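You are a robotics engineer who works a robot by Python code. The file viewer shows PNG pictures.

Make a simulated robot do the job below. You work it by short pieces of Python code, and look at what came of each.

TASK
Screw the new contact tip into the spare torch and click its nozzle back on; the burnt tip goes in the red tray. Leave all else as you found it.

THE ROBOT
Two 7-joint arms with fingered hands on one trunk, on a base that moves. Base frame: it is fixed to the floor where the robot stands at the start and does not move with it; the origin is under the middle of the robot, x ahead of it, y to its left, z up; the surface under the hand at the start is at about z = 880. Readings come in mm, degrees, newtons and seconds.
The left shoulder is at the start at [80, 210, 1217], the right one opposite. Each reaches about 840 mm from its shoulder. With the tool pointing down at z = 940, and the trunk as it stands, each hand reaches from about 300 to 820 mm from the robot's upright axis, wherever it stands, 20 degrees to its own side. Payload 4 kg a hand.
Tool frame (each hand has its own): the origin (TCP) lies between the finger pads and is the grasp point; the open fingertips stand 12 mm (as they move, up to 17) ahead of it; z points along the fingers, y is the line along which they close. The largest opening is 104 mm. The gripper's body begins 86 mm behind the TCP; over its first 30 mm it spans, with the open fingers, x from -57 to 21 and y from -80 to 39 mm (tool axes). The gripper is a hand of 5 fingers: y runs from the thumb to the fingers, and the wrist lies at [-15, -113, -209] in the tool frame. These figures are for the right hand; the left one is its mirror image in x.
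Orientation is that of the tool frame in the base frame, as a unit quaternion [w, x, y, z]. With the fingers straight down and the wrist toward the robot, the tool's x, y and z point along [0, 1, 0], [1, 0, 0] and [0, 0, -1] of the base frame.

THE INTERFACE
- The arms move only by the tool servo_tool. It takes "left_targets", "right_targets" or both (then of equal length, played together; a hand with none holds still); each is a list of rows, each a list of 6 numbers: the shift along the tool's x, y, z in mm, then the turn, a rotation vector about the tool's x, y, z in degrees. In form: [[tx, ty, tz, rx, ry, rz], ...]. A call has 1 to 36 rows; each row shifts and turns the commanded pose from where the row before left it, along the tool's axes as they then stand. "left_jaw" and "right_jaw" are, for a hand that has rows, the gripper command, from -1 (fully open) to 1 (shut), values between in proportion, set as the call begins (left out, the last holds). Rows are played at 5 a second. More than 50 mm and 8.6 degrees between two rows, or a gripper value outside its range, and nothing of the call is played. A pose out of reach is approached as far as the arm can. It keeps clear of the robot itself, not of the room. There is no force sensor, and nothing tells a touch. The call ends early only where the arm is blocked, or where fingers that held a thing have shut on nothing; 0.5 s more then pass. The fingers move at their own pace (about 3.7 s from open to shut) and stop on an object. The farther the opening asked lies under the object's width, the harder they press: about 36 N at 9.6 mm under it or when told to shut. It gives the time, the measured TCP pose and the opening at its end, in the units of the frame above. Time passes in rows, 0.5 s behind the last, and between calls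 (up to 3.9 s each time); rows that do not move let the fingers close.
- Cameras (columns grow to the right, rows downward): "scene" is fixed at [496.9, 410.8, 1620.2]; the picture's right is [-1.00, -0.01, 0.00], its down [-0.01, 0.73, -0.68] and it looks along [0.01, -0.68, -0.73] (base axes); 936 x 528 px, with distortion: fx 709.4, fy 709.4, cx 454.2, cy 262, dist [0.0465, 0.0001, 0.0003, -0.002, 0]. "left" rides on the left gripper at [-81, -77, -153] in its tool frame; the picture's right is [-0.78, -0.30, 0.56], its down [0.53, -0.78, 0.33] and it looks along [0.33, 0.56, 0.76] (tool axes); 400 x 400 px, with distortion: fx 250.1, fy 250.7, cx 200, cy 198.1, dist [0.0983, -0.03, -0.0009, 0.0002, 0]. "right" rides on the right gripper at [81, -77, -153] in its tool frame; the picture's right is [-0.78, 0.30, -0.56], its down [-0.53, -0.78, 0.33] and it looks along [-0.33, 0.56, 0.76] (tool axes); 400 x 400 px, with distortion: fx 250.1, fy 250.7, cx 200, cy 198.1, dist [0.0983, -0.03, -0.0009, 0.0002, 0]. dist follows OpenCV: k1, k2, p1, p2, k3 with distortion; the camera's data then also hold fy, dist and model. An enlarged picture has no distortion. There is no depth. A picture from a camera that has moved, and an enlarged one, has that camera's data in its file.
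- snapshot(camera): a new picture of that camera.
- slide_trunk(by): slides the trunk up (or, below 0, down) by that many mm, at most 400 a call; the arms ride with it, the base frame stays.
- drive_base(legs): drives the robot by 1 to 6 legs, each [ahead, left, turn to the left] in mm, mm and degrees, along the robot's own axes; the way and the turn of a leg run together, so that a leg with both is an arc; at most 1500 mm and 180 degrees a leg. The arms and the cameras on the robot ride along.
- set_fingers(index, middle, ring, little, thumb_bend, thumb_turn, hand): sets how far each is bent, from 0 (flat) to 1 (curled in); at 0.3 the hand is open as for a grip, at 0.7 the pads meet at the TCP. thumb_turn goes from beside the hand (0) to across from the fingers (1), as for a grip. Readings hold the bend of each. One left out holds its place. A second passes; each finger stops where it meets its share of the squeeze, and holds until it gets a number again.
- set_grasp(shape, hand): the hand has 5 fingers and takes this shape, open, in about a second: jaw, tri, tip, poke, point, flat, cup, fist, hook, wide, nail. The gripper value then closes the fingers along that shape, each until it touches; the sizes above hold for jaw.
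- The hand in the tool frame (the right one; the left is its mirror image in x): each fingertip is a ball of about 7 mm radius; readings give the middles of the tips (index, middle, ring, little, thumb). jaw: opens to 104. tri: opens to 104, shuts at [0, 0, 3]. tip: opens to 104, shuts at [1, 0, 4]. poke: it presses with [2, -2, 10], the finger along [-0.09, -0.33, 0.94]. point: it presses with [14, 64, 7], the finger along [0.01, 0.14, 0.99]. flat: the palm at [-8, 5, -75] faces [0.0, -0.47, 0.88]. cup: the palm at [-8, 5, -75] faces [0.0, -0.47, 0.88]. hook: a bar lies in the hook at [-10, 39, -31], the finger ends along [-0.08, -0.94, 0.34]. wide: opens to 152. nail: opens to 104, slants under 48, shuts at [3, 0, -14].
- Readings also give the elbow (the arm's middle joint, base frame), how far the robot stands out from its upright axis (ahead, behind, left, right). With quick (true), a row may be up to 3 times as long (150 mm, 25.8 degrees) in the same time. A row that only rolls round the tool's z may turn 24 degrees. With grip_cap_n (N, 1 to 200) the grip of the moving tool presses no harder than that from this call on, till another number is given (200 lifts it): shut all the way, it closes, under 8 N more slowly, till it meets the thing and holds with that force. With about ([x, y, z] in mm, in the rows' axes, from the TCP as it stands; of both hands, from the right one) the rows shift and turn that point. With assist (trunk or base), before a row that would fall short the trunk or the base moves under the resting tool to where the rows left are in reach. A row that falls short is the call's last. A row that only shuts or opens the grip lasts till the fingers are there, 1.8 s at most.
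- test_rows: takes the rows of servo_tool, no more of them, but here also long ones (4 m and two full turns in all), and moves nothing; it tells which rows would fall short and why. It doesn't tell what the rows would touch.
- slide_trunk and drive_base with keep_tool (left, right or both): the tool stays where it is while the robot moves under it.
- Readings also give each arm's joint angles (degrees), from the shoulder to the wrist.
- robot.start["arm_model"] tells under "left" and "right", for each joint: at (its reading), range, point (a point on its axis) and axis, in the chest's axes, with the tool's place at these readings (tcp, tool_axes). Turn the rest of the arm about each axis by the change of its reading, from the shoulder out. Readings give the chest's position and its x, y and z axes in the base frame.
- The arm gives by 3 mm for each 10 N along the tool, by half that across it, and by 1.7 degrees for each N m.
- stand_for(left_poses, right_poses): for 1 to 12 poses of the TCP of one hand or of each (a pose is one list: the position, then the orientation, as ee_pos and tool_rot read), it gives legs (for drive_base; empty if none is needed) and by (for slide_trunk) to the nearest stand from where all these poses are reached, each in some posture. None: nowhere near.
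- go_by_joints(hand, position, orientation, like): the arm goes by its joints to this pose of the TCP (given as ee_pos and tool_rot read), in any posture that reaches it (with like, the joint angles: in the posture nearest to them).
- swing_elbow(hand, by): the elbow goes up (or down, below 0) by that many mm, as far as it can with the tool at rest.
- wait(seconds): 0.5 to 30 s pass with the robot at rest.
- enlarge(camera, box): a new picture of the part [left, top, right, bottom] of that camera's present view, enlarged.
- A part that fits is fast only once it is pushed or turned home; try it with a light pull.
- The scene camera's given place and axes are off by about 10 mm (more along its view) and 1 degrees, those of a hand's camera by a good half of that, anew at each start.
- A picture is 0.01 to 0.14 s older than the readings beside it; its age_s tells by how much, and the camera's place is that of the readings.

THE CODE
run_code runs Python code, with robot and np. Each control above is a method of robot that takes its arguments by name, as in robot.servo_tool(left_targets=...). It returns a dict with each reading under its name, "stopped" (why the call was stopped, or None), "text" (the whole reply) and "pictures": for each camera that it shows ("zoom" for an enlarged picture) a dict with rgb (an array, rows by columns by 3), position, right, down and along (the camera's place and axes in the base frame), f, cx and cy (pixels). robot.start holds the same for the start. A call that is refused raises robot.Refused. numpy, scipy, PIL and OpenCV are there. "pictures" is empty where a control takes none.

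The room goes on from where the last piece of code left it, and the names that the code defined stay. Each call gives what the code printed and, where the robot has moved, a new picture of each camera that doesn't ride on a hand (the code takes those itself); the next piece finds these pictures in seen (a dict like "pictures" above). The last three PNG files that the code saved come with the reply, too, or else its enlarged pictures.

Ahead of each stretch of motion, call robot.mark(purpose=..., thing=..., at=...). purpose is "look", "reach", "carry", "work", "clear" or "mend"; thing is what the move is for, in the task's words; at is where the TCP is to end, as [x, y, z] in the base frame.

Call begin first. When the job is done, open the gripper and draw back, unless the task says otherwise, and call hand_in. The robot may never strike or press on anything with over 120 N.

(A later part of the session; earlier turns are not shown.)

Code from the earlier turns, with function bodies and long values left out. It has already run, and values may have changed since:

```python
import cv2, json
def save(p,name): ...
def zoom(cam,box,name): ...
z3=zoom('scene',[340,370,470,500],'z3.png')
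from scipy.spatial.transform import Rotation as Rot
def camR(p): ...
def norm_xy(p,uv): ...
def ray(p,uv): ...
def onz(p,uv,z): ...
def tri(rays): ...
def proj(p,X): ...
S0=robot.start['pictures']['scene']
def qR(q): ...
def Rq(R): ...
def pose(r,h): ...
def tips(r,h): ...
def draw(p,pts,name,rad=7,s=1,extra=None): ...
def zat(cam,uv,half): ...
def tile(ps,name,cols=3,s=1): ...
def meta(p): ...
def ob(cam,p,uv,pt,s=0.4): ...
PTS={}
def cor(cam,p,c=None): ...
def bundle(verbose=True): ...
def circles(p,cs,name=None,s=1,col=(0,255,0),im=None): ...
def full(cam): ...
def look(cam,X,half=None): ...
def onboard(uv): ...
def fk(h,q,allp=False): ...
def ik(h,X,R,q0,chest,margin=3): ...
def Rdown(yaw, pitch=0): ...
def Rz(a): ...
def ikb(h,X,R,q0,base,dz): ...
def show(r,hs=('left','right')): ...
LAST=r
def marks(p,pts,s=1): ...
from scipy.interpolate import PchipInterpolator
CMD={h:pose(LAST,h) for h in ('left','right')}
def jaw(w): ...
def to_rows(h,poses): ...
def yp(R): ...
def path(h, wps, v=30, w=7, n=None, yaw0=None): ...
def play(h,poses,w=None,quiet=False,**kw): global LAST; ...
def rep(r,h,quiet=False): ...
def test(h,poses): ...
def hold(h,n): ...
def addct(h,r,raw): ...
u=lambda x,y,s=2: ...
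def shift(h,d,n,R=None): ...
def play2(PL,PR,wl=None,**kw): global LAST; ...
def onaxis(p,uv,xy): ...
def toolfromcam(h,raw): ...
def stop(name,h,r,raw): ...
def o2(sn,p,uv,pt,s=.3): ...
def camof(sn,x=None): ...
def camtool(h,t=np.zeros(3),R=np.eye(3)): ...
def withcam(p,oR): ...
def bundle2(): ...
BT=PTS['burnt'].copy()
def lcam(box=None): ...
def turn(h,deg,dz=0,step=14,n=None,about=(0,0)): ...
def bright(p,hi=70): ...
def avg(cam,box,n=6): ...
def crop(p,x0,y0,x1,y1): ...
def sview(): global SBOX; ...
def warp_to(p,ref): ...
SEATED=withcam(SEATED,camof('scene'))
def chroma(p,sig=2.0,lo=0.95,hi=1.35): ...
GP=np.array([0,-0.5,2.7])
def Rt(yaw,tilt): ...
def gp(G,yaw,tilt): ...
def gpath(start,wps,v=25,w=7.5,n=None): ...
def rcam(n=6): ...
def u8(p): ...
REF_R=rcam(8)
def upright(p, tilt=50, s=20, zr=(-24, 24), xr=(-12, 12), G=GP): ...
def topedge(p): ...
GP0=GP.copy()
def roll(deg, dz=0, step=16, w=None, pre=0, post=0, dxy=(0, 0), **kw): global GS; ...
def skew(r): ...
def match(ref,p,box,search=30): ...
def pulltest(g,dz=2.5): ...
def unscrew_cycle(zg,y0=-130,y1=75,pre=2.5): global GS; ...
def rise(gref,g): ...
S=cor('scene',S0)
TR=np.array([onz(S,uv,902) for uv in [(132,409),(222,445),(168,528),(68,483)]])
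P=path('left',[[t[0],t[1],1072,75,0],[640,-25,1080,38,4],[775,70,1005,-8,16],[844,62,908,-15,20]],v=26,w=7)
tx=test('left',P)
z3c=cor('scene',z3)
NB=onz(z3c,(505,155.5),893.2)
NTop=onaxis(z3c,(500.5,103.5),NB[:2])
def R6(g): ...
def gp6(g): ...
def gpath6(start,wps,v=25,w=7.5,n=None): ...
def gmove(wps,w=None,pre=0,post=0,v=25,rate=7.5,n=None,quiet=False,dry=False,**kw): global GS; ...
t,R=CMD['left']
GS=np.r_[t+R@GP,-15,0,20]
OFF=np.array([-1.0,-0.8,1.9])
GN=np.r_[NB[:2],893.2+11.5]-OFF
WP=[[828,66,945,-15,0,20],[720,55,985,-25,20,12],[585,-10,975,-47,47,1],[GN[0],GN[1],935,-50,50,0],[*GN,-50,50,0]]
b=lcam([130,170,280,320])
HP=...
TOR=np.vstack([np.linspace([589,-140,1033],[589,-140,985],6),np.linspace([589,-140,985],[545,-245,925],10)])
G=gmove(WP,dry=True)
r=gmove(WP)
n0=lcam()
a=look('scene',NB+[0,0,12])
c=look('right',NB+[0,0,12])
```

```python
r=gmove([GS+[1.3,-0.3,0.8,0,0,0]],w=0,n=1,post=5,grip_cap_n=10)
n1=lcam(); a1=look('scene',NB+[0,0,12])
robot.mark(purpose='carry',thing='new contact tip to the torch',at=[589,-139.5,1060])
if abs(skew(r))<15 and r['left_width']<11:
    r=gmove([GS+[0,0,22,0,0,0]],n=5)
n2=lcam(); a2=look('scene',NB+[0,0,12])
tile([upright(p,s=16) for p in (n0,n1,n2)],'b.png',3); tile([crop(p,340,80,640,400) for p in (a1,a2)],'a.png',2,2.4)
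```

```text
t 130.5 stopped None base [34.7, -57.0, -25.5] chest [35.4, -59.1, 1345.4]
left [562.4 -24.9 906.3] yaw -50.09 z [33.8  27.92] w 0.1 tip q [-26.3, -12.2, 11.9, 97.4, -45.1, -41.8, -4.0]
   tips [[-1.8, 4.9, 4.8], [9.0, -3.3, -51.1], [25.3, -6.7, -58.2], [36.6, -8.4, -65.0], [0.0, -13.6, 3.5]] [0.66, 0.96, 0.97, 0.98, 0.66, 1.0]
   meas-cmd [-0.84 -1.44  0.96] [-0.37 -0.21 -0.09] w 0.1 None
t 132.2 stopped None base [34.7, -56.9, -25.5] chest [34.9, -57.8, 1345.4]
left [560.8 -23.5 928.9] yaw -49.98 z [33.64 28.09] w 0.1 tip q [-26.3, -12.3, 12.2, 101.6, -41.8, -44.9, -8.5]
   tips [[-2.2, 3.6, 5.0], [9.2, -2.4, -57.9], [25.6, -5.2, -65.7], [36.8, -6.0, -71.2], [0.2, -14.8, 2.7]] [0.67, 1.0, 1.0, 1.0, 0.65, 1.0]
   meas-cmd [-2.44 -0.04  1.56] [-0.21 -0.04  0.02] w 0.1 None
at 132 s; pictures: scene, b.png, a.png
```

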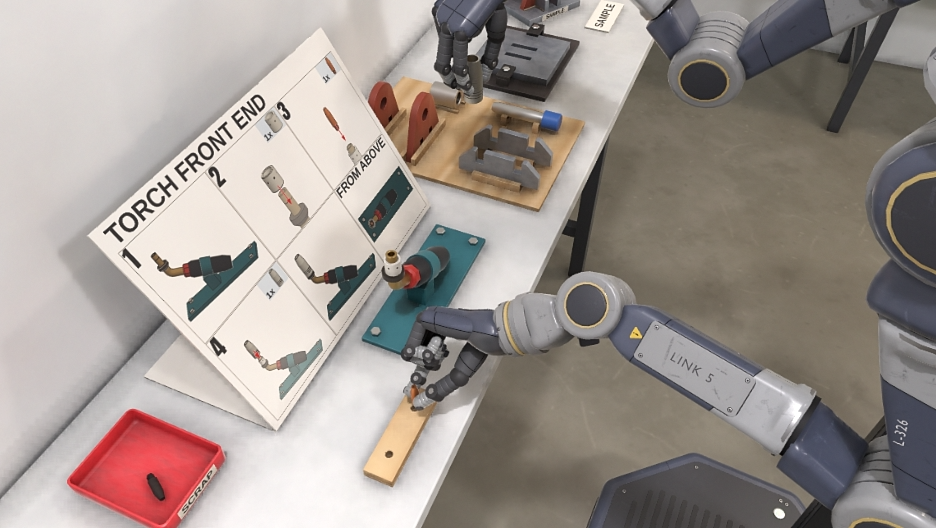

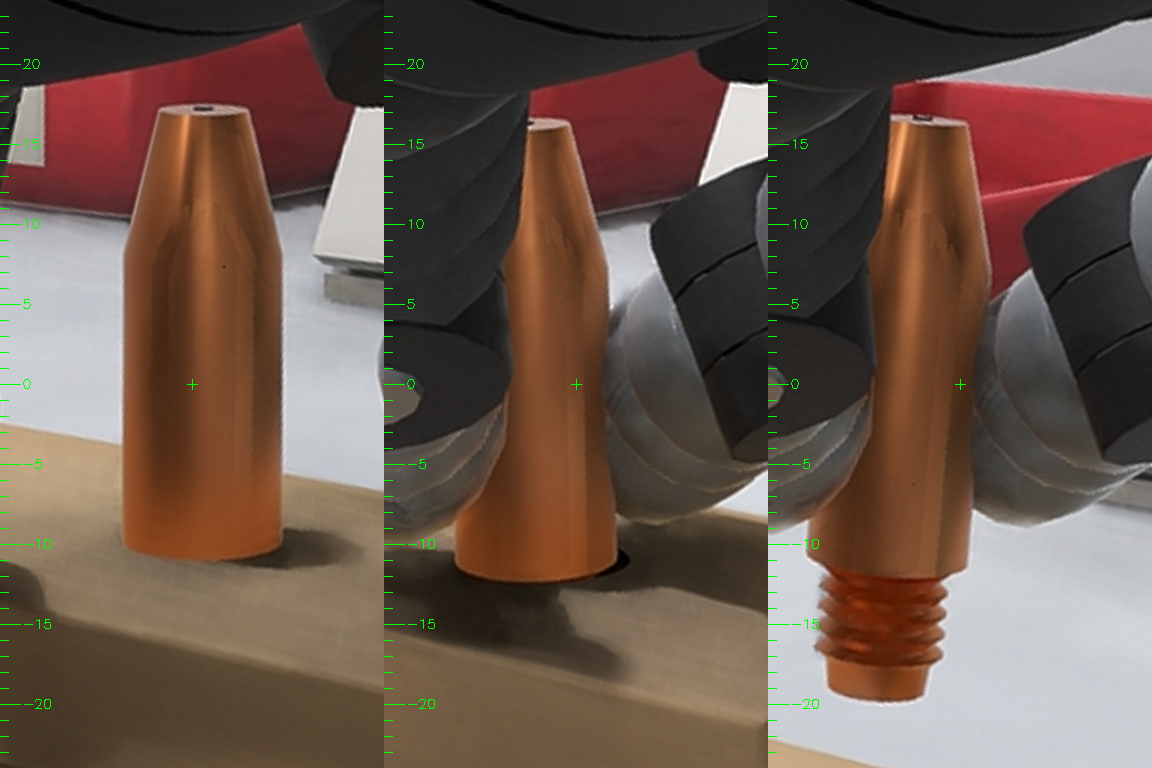

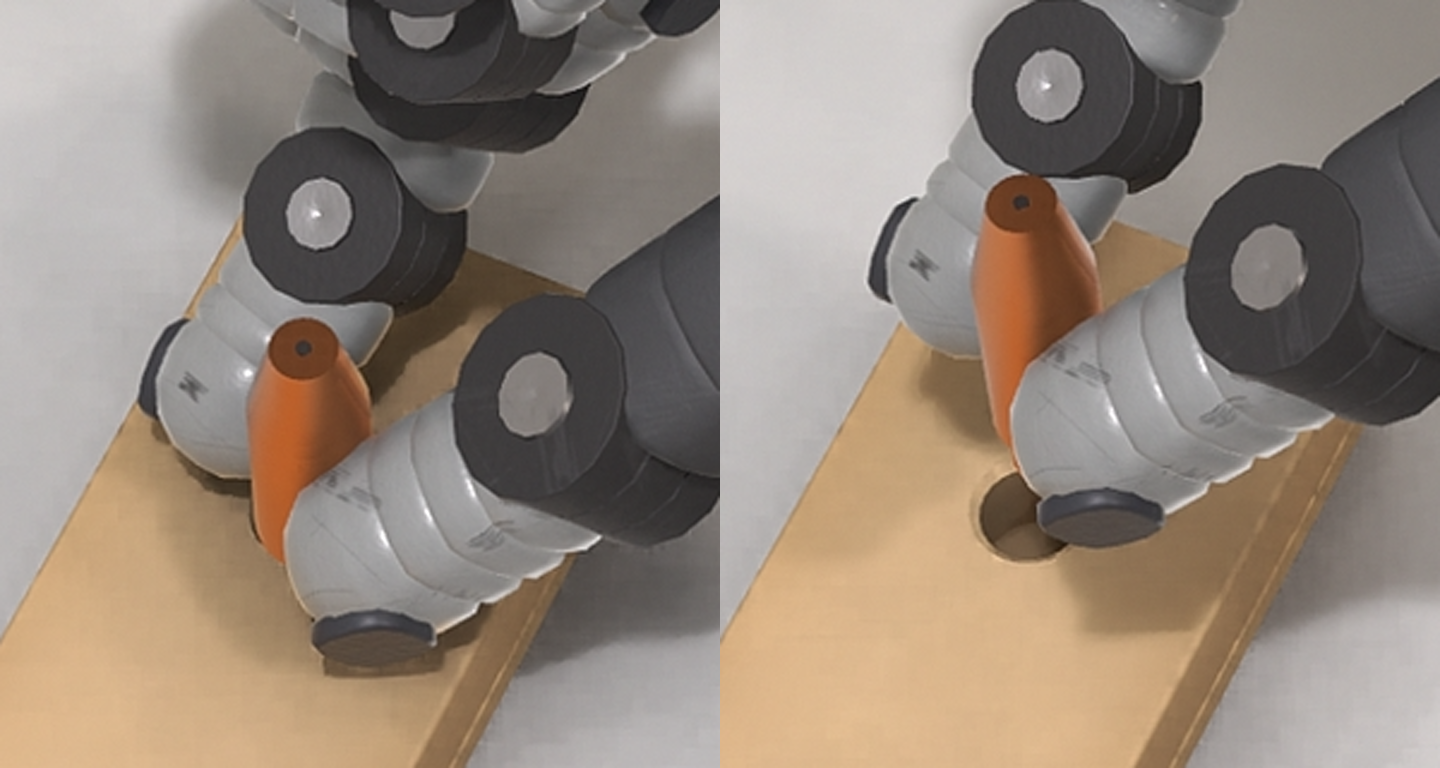

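```python
WP=[[566,-35,1030,-38,50,0],[583,-105,1068,-18,50,1],[595.0,-139.4,1056,-8,50,3]]
G=gmove(WP,dry=True)
for k,v in HP.items():
    X=np.array([gp6(g)[0]+gp6(g)[1]@v for g in G]); print(k,np.linalg.norm(X[:,None]-TOR,axis=2).min().round())
r=gmove(WP,v=22,post=1)
def lworld(r=None):
    p=lcam([172,202,252,282]); t,R=pose(r or LAST,'left'); R=Rot.from_matrix([R,CMD['left'][1]]).mean().as_matrix()
    return withcam(p,camtool('left',t,R))
def vert(p,C,s=16,zr=(-12,42),xr=(-13,13)):
    up=np.array([0,0,1.]); v=C-p['position']; side=np.cross(v,up); side/=np.linalg.norm(side)
    xs=np.arange(xr[0],xr[1],1/s); zs=np.arange(zr[1],zr[0],-1/s)
    X=C+xs[None,:,None]*side+zs[:,None,None]*up; Q=(X-p['position'])@camR(p)
    im=cv2.remap(p['rgb'].astype(np.float32),(p['cx']+p['f']*Q[...,0]/Q[...,2]).astype(np.float32),(p['cy']+p['f']*Q[...,1]/Q[...,2]).astype(np.float32),cv2.INTER_CUBIC)
    im=np.clip(im,0,255).astype(np.uint8)
    for z in range(zr[0],zr[1]):
        y=int(round((zr[1]-z)*s)); cv2.line(im,(0,y),(20 if z%5==0 else 8,y),(0,255,0),1)
        if z%5==0: cv2.putText(im,str(z),(22,y+4),0,.45,(0,255,0),1); cv2.drawMarker(im,(int(-xr[0]*s),y),(0,255,0),cv2.MARKER_CROSS,7,1)
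    return {'rgb':im,'side':side}
H=PTS['holder']
def three():
    l=lworld(); s_=warp_to(sview(),SEATED); rr=rcam(2)
    V=[vert(p,H) for p in (l,s_,rr)]; tile(V,'b.png',3); print([v['side'][:2] for v in V]); return l,s_,rr
l,s_,rr=three()
tile([crop(s_,370,100,570,340),crop(u8(rr),100,40,300,280)],'a.png',2,3.6)
```

```text
12 every row is in reach
left fingertips at the last pose, as now bent (base frame): [[598.0, -141.0, 1056.0], [584.0, -180.0, 1104.0], [581.0, -174.0, 1120.0], [580.0, -171.0, 1133.0], [579.0, -138.0, 1057.0]]
cam 180.0
wrist 243.0
kn 50.0
mcp 63.0
lit 94.0
palm 131.0
t 136.1 stopped None base [34.7, -56.9, -25.5] chest [36.4, -59.3, 1345.2]
left [ 593.6 -143.3 1059.1] yaw -8.29 z [ 8.37 42.91] w 0.1 tip q [-35.2, 37.8, 8.6, 69.2, -67.2, -96.1, 14.2]
   tips [[-2.2, 3.6, 5.0], [9.2, -2.4, -57.9], [25.0, -3.8, -65.3], [36.8, -6.0, -71.2], [0.0, -14.7, 3.9]] [0.67, 1.0, 1.0, 1.0, 0.66, 1.0]
   meas-cmd [-1.52 -1.79  1.34] [-0.38 -0.18 -0.31] w 0.1 None
[array([ 0.84, -0.54]), array([-0.99, -0.15]), array([ 0.76, -0.65])]
at 136 s; pictures: scene, b.png, a.png
```

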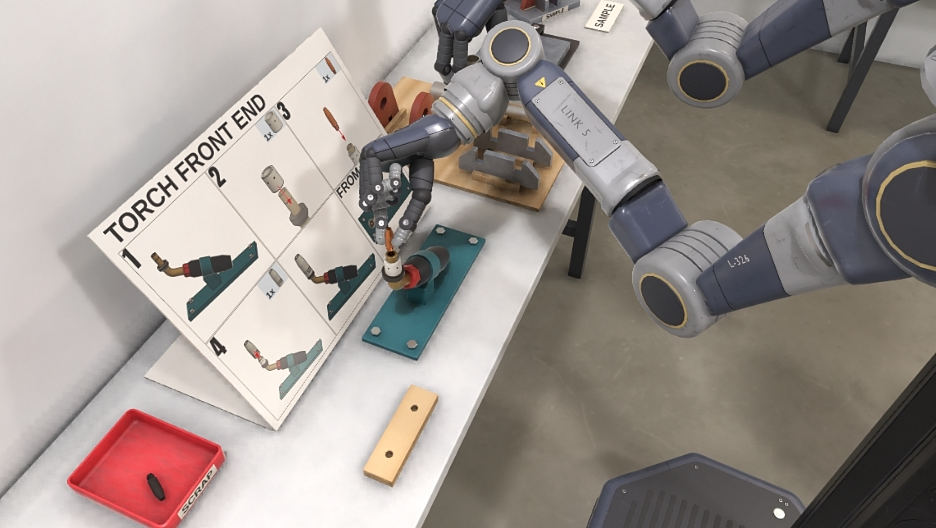

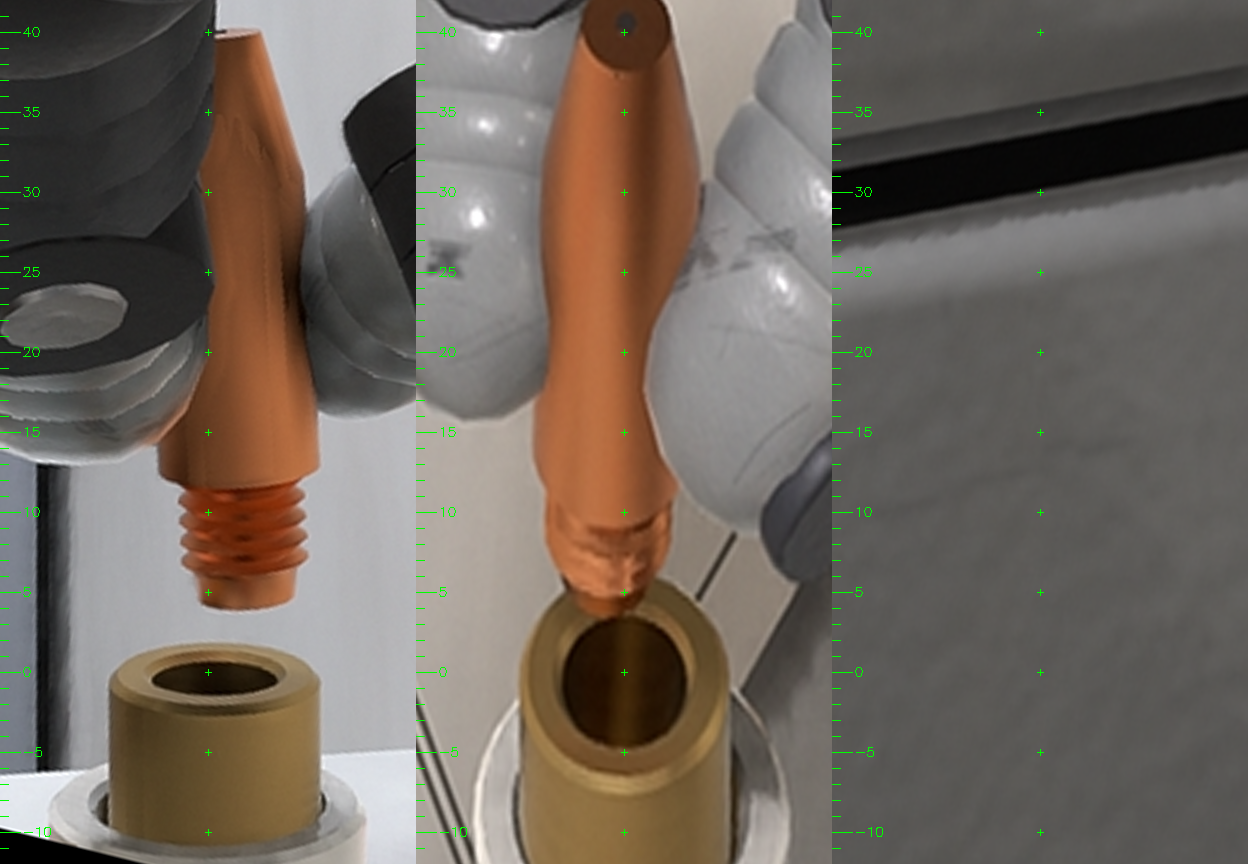

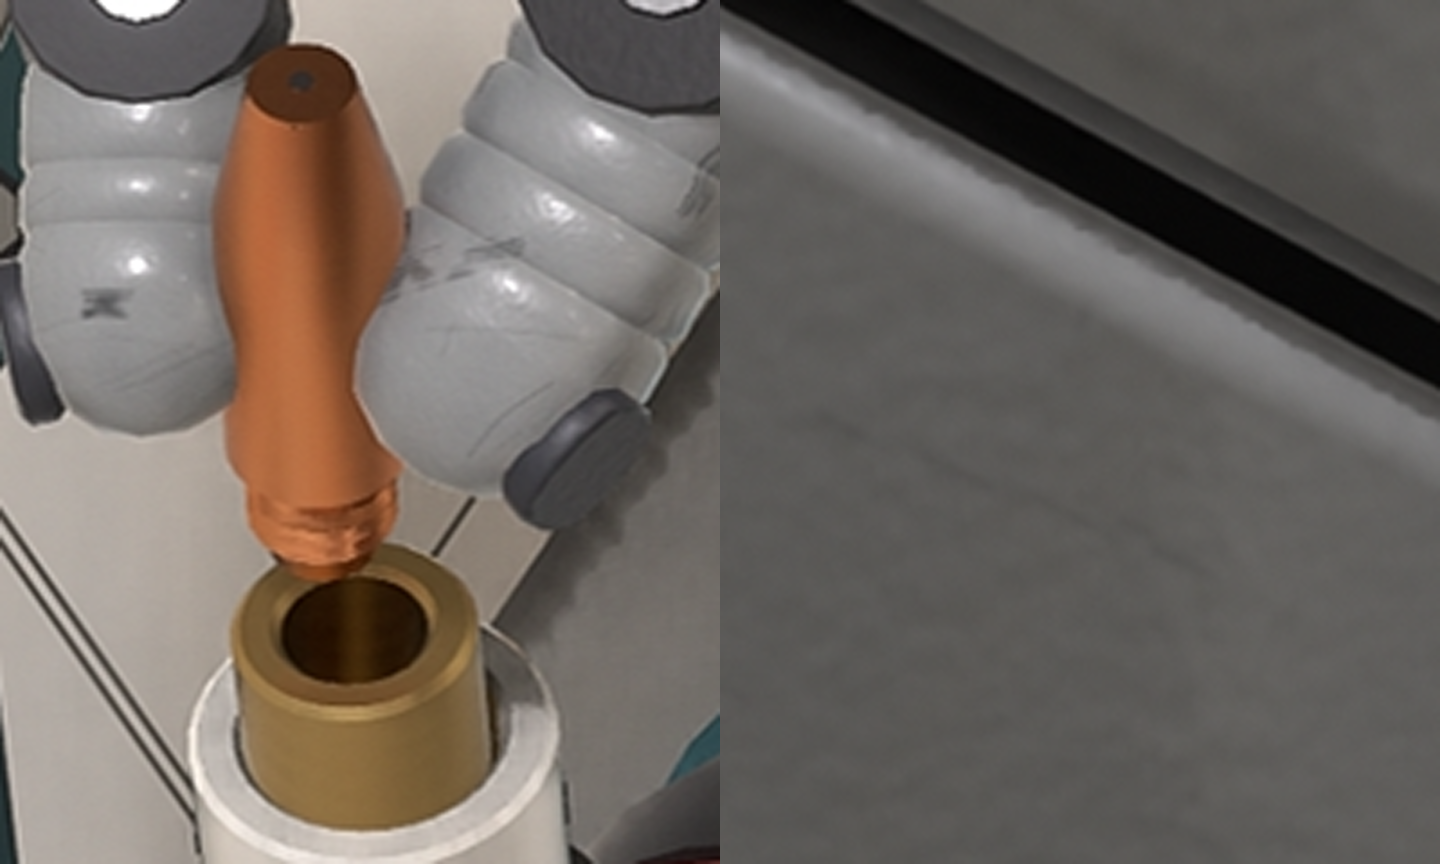

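```python
t,R=CMD['left']; tt=np.array([593.23,-143.06,1059.1])
GP=R.T@(H+[1.39,-1.49,4.8]-tt); print('end in tool',GP)
GS=np.r_[t+R@GP,GS[3:]]; print(GS)
E1=GS+[-1.39,1.49,-4.3,0,1.3,-2.4]
r=gmove([E1],n=3,post=1)
l,s_,rr=three()
```

```text
end in tool [-15.3   -4.29  14.94]
[ 592.2  -139.47 1036.24   -8.     50.      3.  ]
t 137.1 stopped None base [34.7, -56.9, -25.5] chest [36.5, -59.4, 1345.2]
left [ 592.9 -141.9 1054.2] yaw -8.22 z [ 6.55 44.03] w 0.1 tip q [-35.0, 38.8, 8.9, 67.3, -66.6, -97.0, 12.4]
   tips [[-2.2, 3.6, 5.0], [9.2, -2.4, -57.9], [25.0, -3.8, -65.3], [36.8, -6.0, -71.2], [-1.0, -14.9, 2.8]] [0.67, 1.0, 1.0, 1.0, 0.66, 1.0]
   meas-cmd [-1.65 -1.28  0.93] [-0.28  0.34 -0.23] w 0.1 None
[array([ 0.84, -0.54]), array([-0.99, -0.15]), array([ 0.76, -0.65])]
at 137 s; pictures: scene, b.png
```

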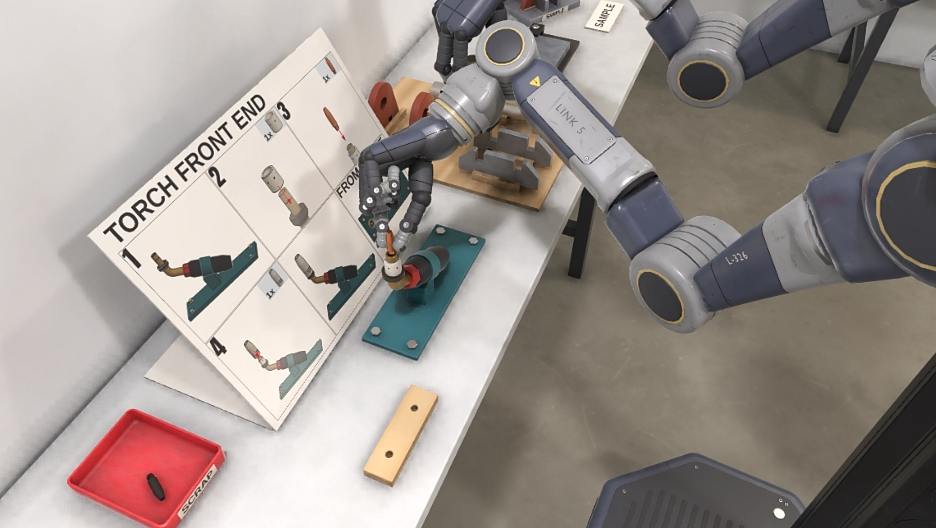

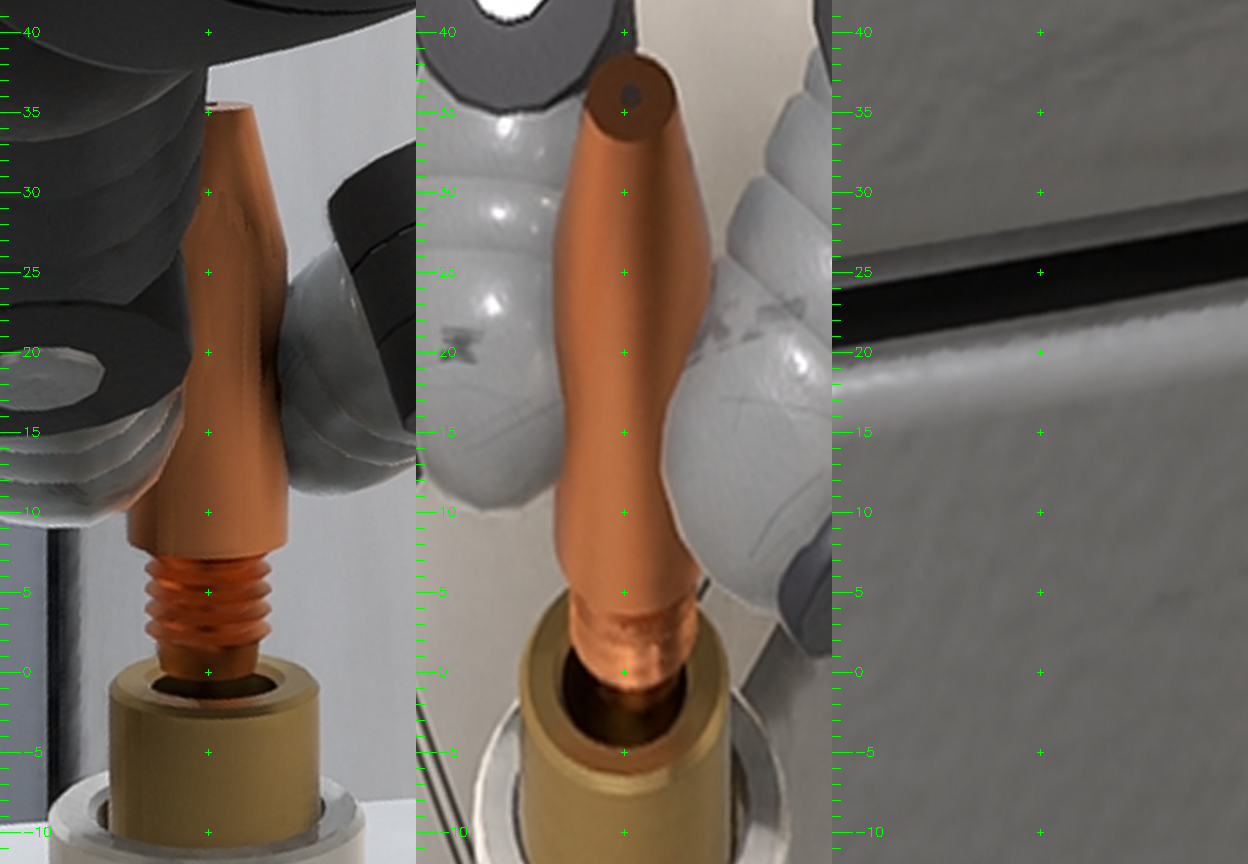

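```python
r=gmove([GS+[0.5,0,-1,0,0,0],GS+[0.5,0,-4.3,0,0,0]],n=3)
l,s_,rr=three()
```

```text
t 138.0 stopped None base [34.7, -56.9, -25.5] chest [36.4, -59.6, 1345.2]
left [ 594.2 -141.  1050.5] yaw -8.37 z [ 6.74 44.03] w 0.1 tip q [-34.9, 38.5, 8.9, 67.0, -66.5, -96.6, 13.0]
   tips [[-1.6, 5.0, 3.6], [9.2, -2.4, -57.9], [25.0, -3.8, -65.3], [36.8, -6.0, -71.2], [-1.6, -14.6, 3.7]] [0.67, 1.0, 1.0, 1.0, 0.65, 1.0]
   meas-cmd [-0.85 -0.38  1.53] [-0.25  0.23 -0.38] w 0.1 None
[array([ 0.85, -0.53]), array([-0.99, -0.15]), array([ 0.76, -0.65])]
at 138 s; pictures: scene, b.png
```

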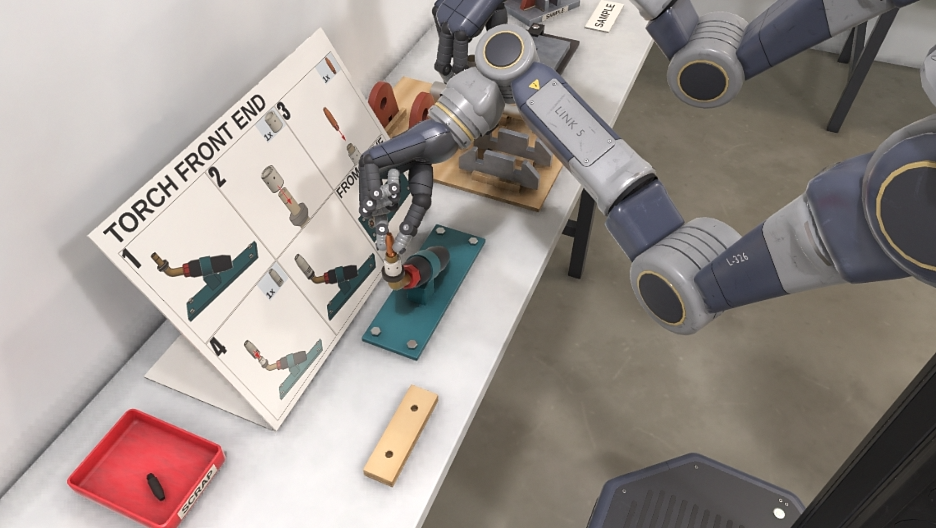

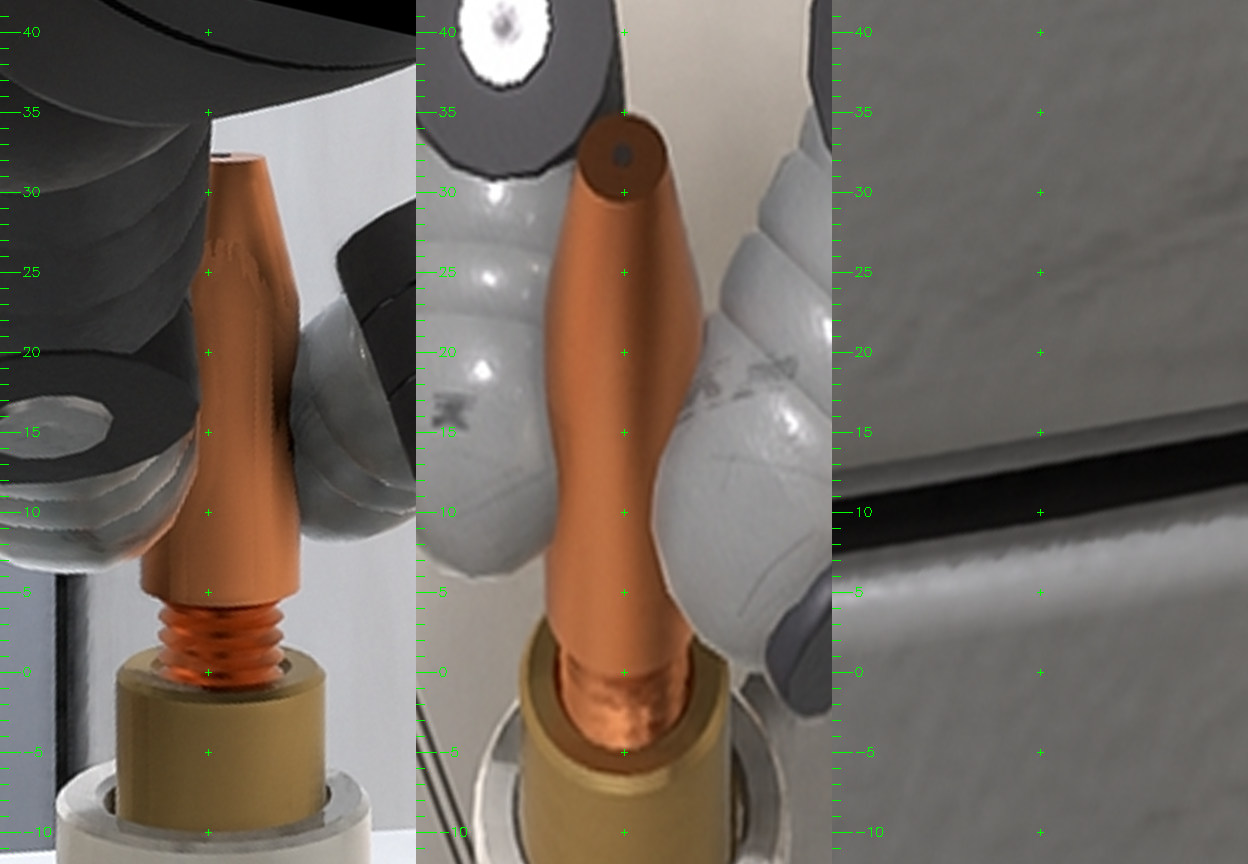

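```python
robot.mark(purpose='work',thing='new contact tip: screw it in',at=[586,-141,1049])
print(GS)
r=gmove([[590.7,-138.4,GS[2]-1.2,-162,GS[4],GS[5]]],rate=7)
l0=l
l,s_,rr=three()
tile([vert(l0,H),vert(l,H),vert(rr,H)],'b.png',3)
```

```text
[ 591.31 -137.98 1027.64   -8.     51.3     0.6 ]
t 143.2 stopped None base [34.7, -57.0, -25.5] chest [37.0, -60.7, 1344.8]
left [ 585.7 -137.9 1050.5] yaw -162.37 z [ 13.03 -42.88] w 0.4 tip q [17.1, 37.9, 2.8, 67.1, 62.6, -115.3, -150.3]
   tips [[-2.6, 5.8, 4.9], [9.2, -2.4, -57.9], [25.0, -3.8, -65.3], [36.8, -6.0, -71.2], [-1.5, -12.4, 3.2]] [0.66, 1.0, 1.0, 1.0, 0.66, 1.0]
   meas-cmd [-0.49 -0.23  2.73] [-0.24  0.25 -0.37] w 0.4 None
[array([-0.99,  0.12]), array([-0.99, -0.15]), array([ 0.76, -0.65])]
at 143 s; pictures: scene, b.png
```

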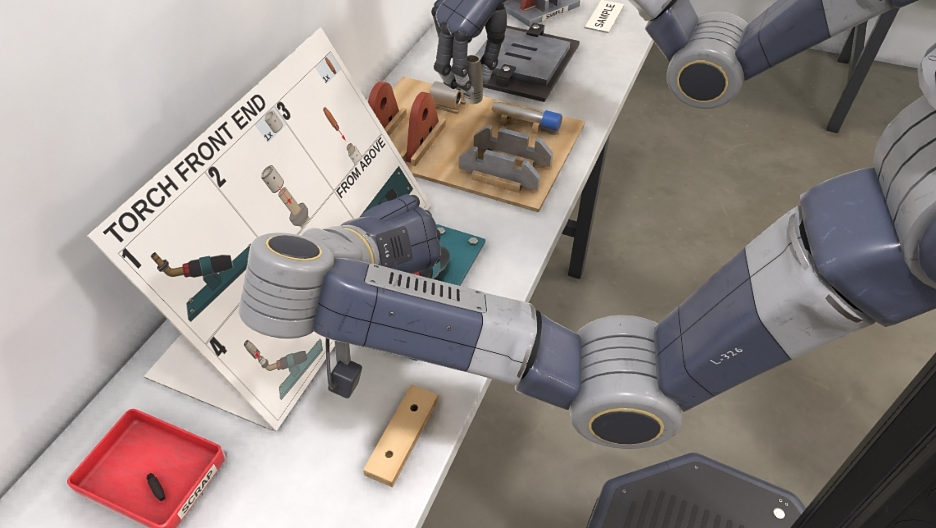

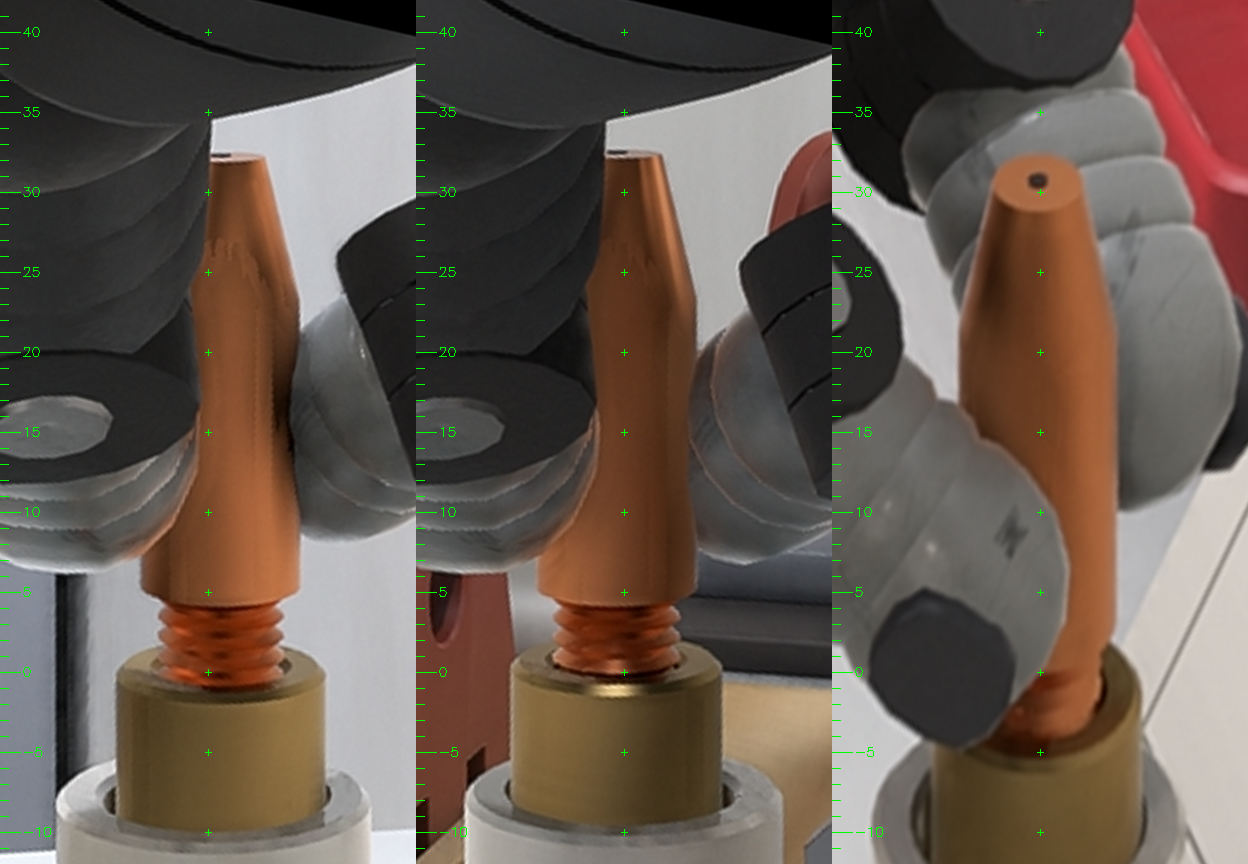

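```python
l0=l
r=gmove([GS+[0,0,2.4,0,0,0]],n=1)
l,s_,rr=three()
tile([vert(l0,H),vert(l,H),vert(rr,H)],'b.png',3)
```

```text
t 143.8 stopped None base [34.7, -57.0, -25.5] chest [37.4, -60.6, 1345.0]
left [ 584.4 -137.6 1051.7] yaw -162.30 z [ 13.04 -42.75] w 0.4 tip q [18.3, 37.9, 0.5, 67.2, 63.9, -114.7, -149.6]
   tips [[-2.6, 5.8, 4.9], [9.2, -2.4, -57.9], [25.0, -3.8, -65.3], [36.8, -6.0, -71.2], [-1.2, -13.8, 3.0]] [0.66, 1.0, 1.0, 1.0, 0.66, 1.0]
   meas-cmd [-1.79  0.07  1.53] [-0.06  0.32 -0.3 ] w 0.4 None
[array([-0.99,  0.11]), array([-0.99, -0.15]), array([ 0.76, -0.65])]
at 144 s; pictures: scene, b.png
```

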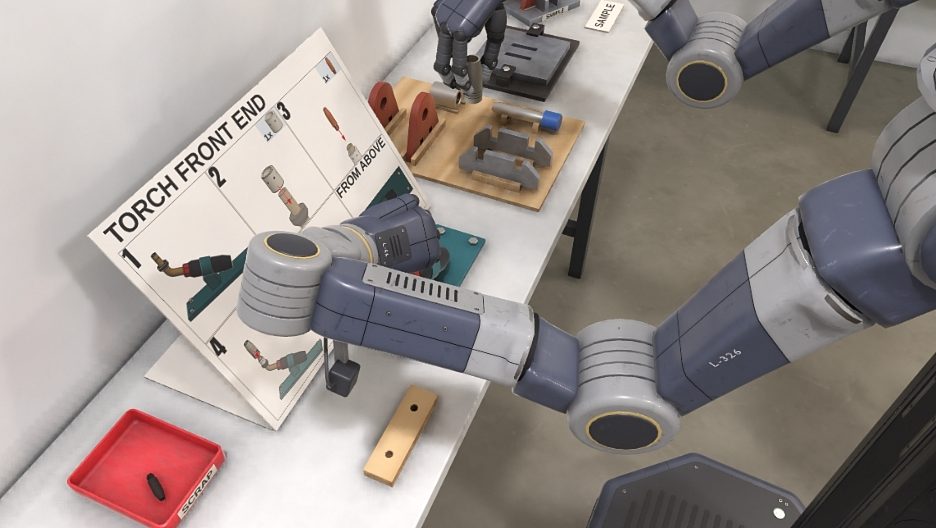

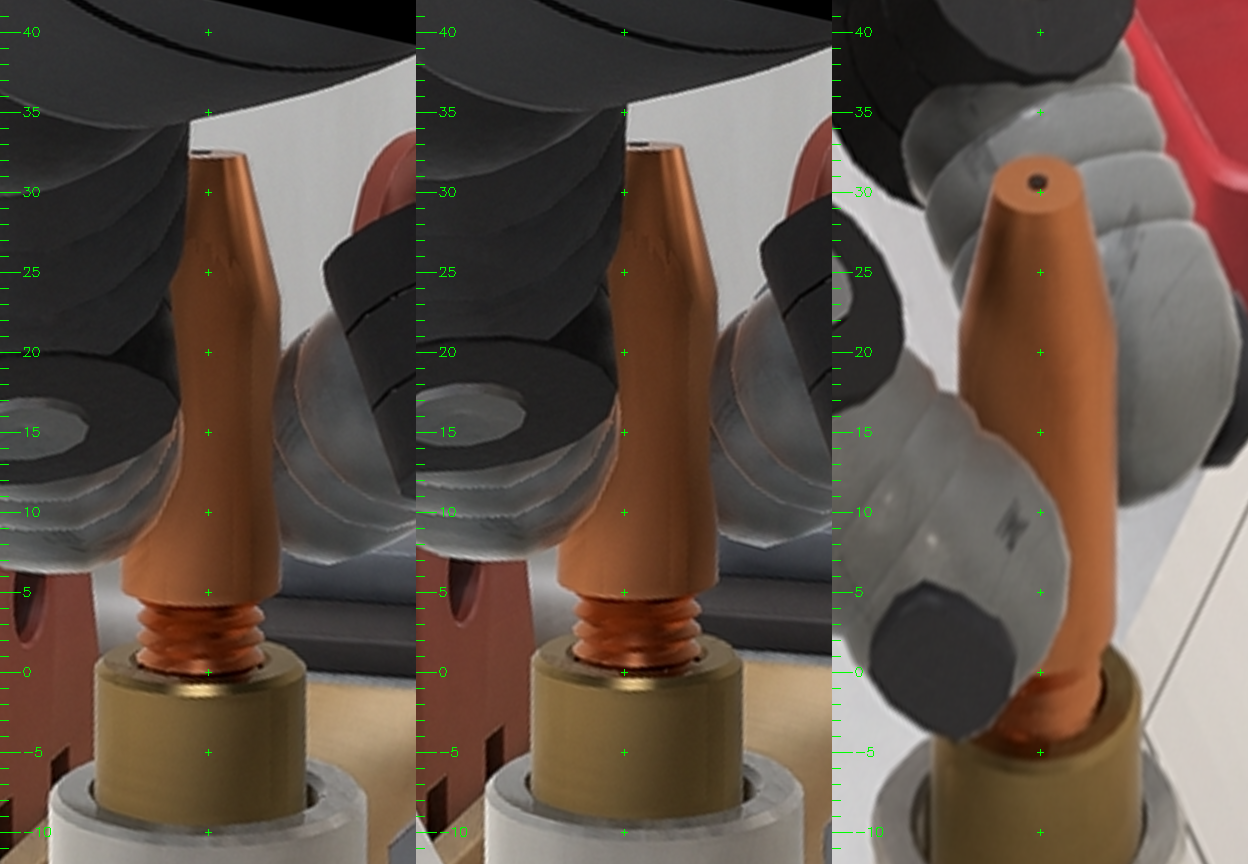

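```python
GP=GP0.copy(); t,R=CMD['left']; GS=np.r_[t+R@GP,GS[3:]]; print(GS)
zg=1042.0+4.5
goal=np.array([590.2,-138.6,zg,-112,0,0])
wt=np.array([1/3,2/3]+[1]*9); uu=np.cumsum(wt)/wt.sum()
G=[GS+(goal-GS)*np.r_[[min(1,3*k)]*3,k,k,k] for k in uu]
P=[CMD['left']]+[gp6(g) for g in G]
t,R=P[-1]; wt=np.array([.5,.75]+[1]*7+[2/3,1/3]); P+=[(t,Rz(187*k)@R) for k in np.cumsum(wt)/wt.sum()]
tx=test('left',P); print(tx); assert tx.startswith('every')
r=play('left',hold('left',1),w=26,quiet=True)
r=play('left',P[1:]); t,R=CMD['left']; GS=np.r_[t+R@GP,75,0]; print(GS)
go=lcam(); c=rcam(2)
tile([marks(go,[GP+[0,0,-16],GP,GP+[0,0,11.7]]),u8(c)],'b.png',2,1.8)
```

```text
[ 587.3  -139.52 1048.47 -162.     51.3     0.6 ]
every row is in reach
left fingertips at the last pose, as now bent (base frame): [[592.0, -134.0, 1047.0], [580.0, -139.0, 1110.0], [564.0, -137.0, 1117.0], [552.0, -135.0, 1123.0], [586.0, -153.0, 1049.0]]
   meas-cmd [-2.19 -1.53  3.03] [-0.1   0.09 -0.2 ] w 28.3 None
t 151.2 stopped None base [34.7, -56.9, -25.5] chest [36.4, -59.3, 1345.9]
left [ 589.2 -140.3 1052.5] yaw 74.60 z [ 0.11 -0.02] w 28.3 tip q [-33.1, 51.8, 27.1, 62.3, -61.8, -115.8, 92.3]
   tips [[-0.4, 20.1, 4.0], [8.8, -4.3, -47.7], [24.9, -6.5, -55.3], [36.0, -7.7, -62.1], [-0.1, -21.1, 2.9]] [0.59, 0.93, 0.95, 0.96, 0.59, 1.0]
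   meas-cmd [-0.81 -1.24  3.3 ] [-0.01 -0.11 -0.4 ] w 28.3 None
[ 589.88 -139.55 1046.5    75.      0.  ]
at 151 s; pictures: scene, b.png
```

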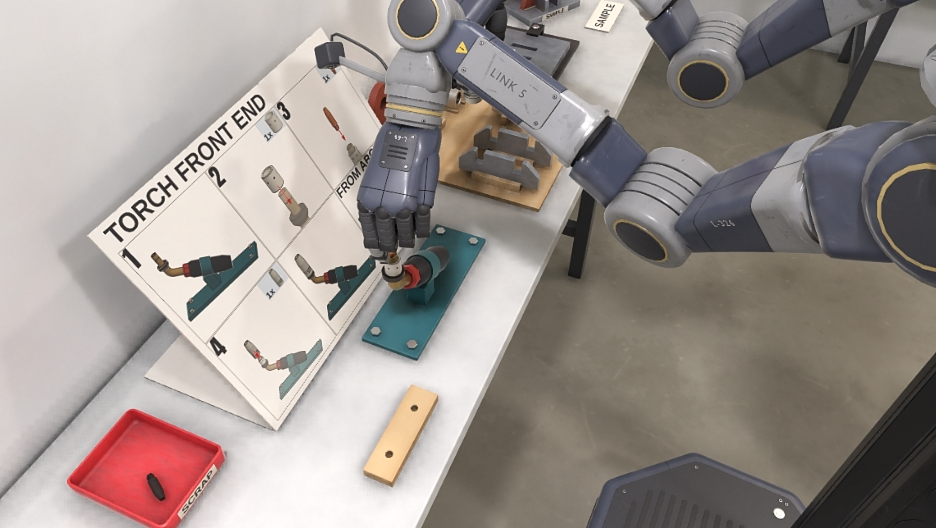

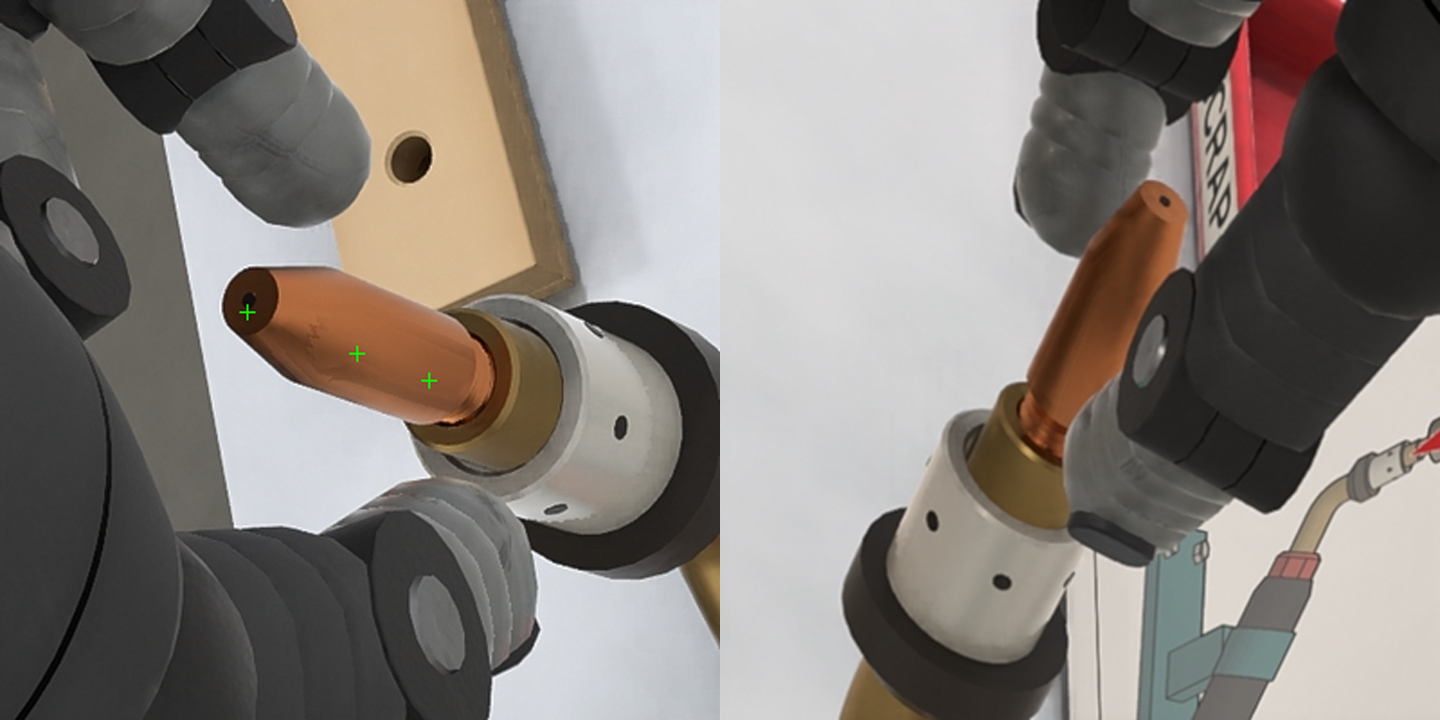

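```python
def blob(p,uv,rad=9,ch=0):
    g=p['rgb'][...,ch].astype(np.float32); x0,y0=int(uv[0]-rad),int(uv[1]-rad)
    bh=cv2.morphologyEx(g,cv2.MORPH_BLACKHAT,cv2.getStructuringElement(cv2.MORPH_ELLIPSE,(15,15)))
    w=cv2.GaussianBlur(bh,(0,0),1.5)[y0:y0+2*rad+1,x0:x0+2*rad+1]; j,i=np.unravel_index(w.argmax(),w.shape); j+=y0;i+=x0
    w=bh[j-7:j+8,i-7:i+8]; w=np.clip(w-0.4*w.max(),0,None); yy,xx=np.mgrid[j-7:j+8,i-7:i+8]
    return np.array([(w*xx).sum(),(w*yy).sum()])/w.sum()
def holes(p): return (blob(p,(118,287),14)+blob(p,(156,321),14))/2
pv=proj(c,BT+[0,0,3])-proj(c,BT+[0,0,2]); print(pv)
SEAT_PX=np.array([392/4-.4+140,129/4-.4+100])-holes(REF_R); print(holes(REF_R),holes(c))
def height(p):
    hs=holes(p); top=blob(p,hs+SEAT_PX+pv*2.3,12); d=top-hs-SEAT_PX
    return round(float(d@pv/(pv@pv)),2),round(float((d[0]*pv[1]-d[1]*pv[0])/np.linalg.norm(pv)),1)
print('height',height(c))
def screw_stroke(deg=205):
    r=play('left',hold('left',1),w=0,grip_cap_n=10,quiet=True); s0=skew(r)
    r=roll(-deg,dz=-0.6,step=16,quiet=True); print('skew',round(s0,1),round(skew(r),1),r['left_fingertips'][0],r['left_fingertips'][4]); return r
def wind_back(y=75):
    global GS
    P=hold('left',1)+turn('left',y-GS[3],step=20); assert test('left',P).startswith('every row')
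    r=play('left',P,w=26,quiet=True); t,R=CMD['left']; GS=np.r_[t+R@GP,y,0]; return r
ims=[]
for i in range(2):
    r=screw_stroke(); ims.append(lcam())
    if abs(skew(r))>20: break
    wind_back(); c=rcam(2); ims+=[lcam(),u8(c)]; print('height',height(c),'t',LAST['time'])
tile(ims,'b.png',3,1.2)
```

```text
[ 2.1  -4.26]
[136.51 308.02] [136.88 306.  ]
height (4.29, 0.3)
   meas-cmd [-0.81 -0.74  3.6 ] [-0.01 -0.11 -0.4 ] w 5.2 None
   meas-cmd [-0.91 -1.64  3.7 ] [ 0.   0.  -0.6] w 3.7 None
skew -0.3 -3.6 [-0.7, 8.6, 4.0] [0.6, -11.8, 3.2]
   meas-cmd [-0.41 -1.74  4.3 ] [-0.21  0.14 -0.4 ] w 27.4 None
height (3.61, 0.7) t 161.6
   meas-cmd [-1.31 -1.34  4.6 ] [-0.1   0.13 -0.4 ] w 5.5 None
   meas-cmd [-1.01 -0.14  2.3 ] [-0.07  0.15 -0.35] w 4.7 None
skew -4.4 -3.7 [-1.0, 9.1, 3.9] [0.3, -10.9, 2.8]
   meas-cmd [-3.31 -2.54  2.9 ] [-0.13 -0.1  -0.29] w 26.9 None
height (2.92, 0.6) t 171.9
at 172 s; pictures: scene, b.png
```

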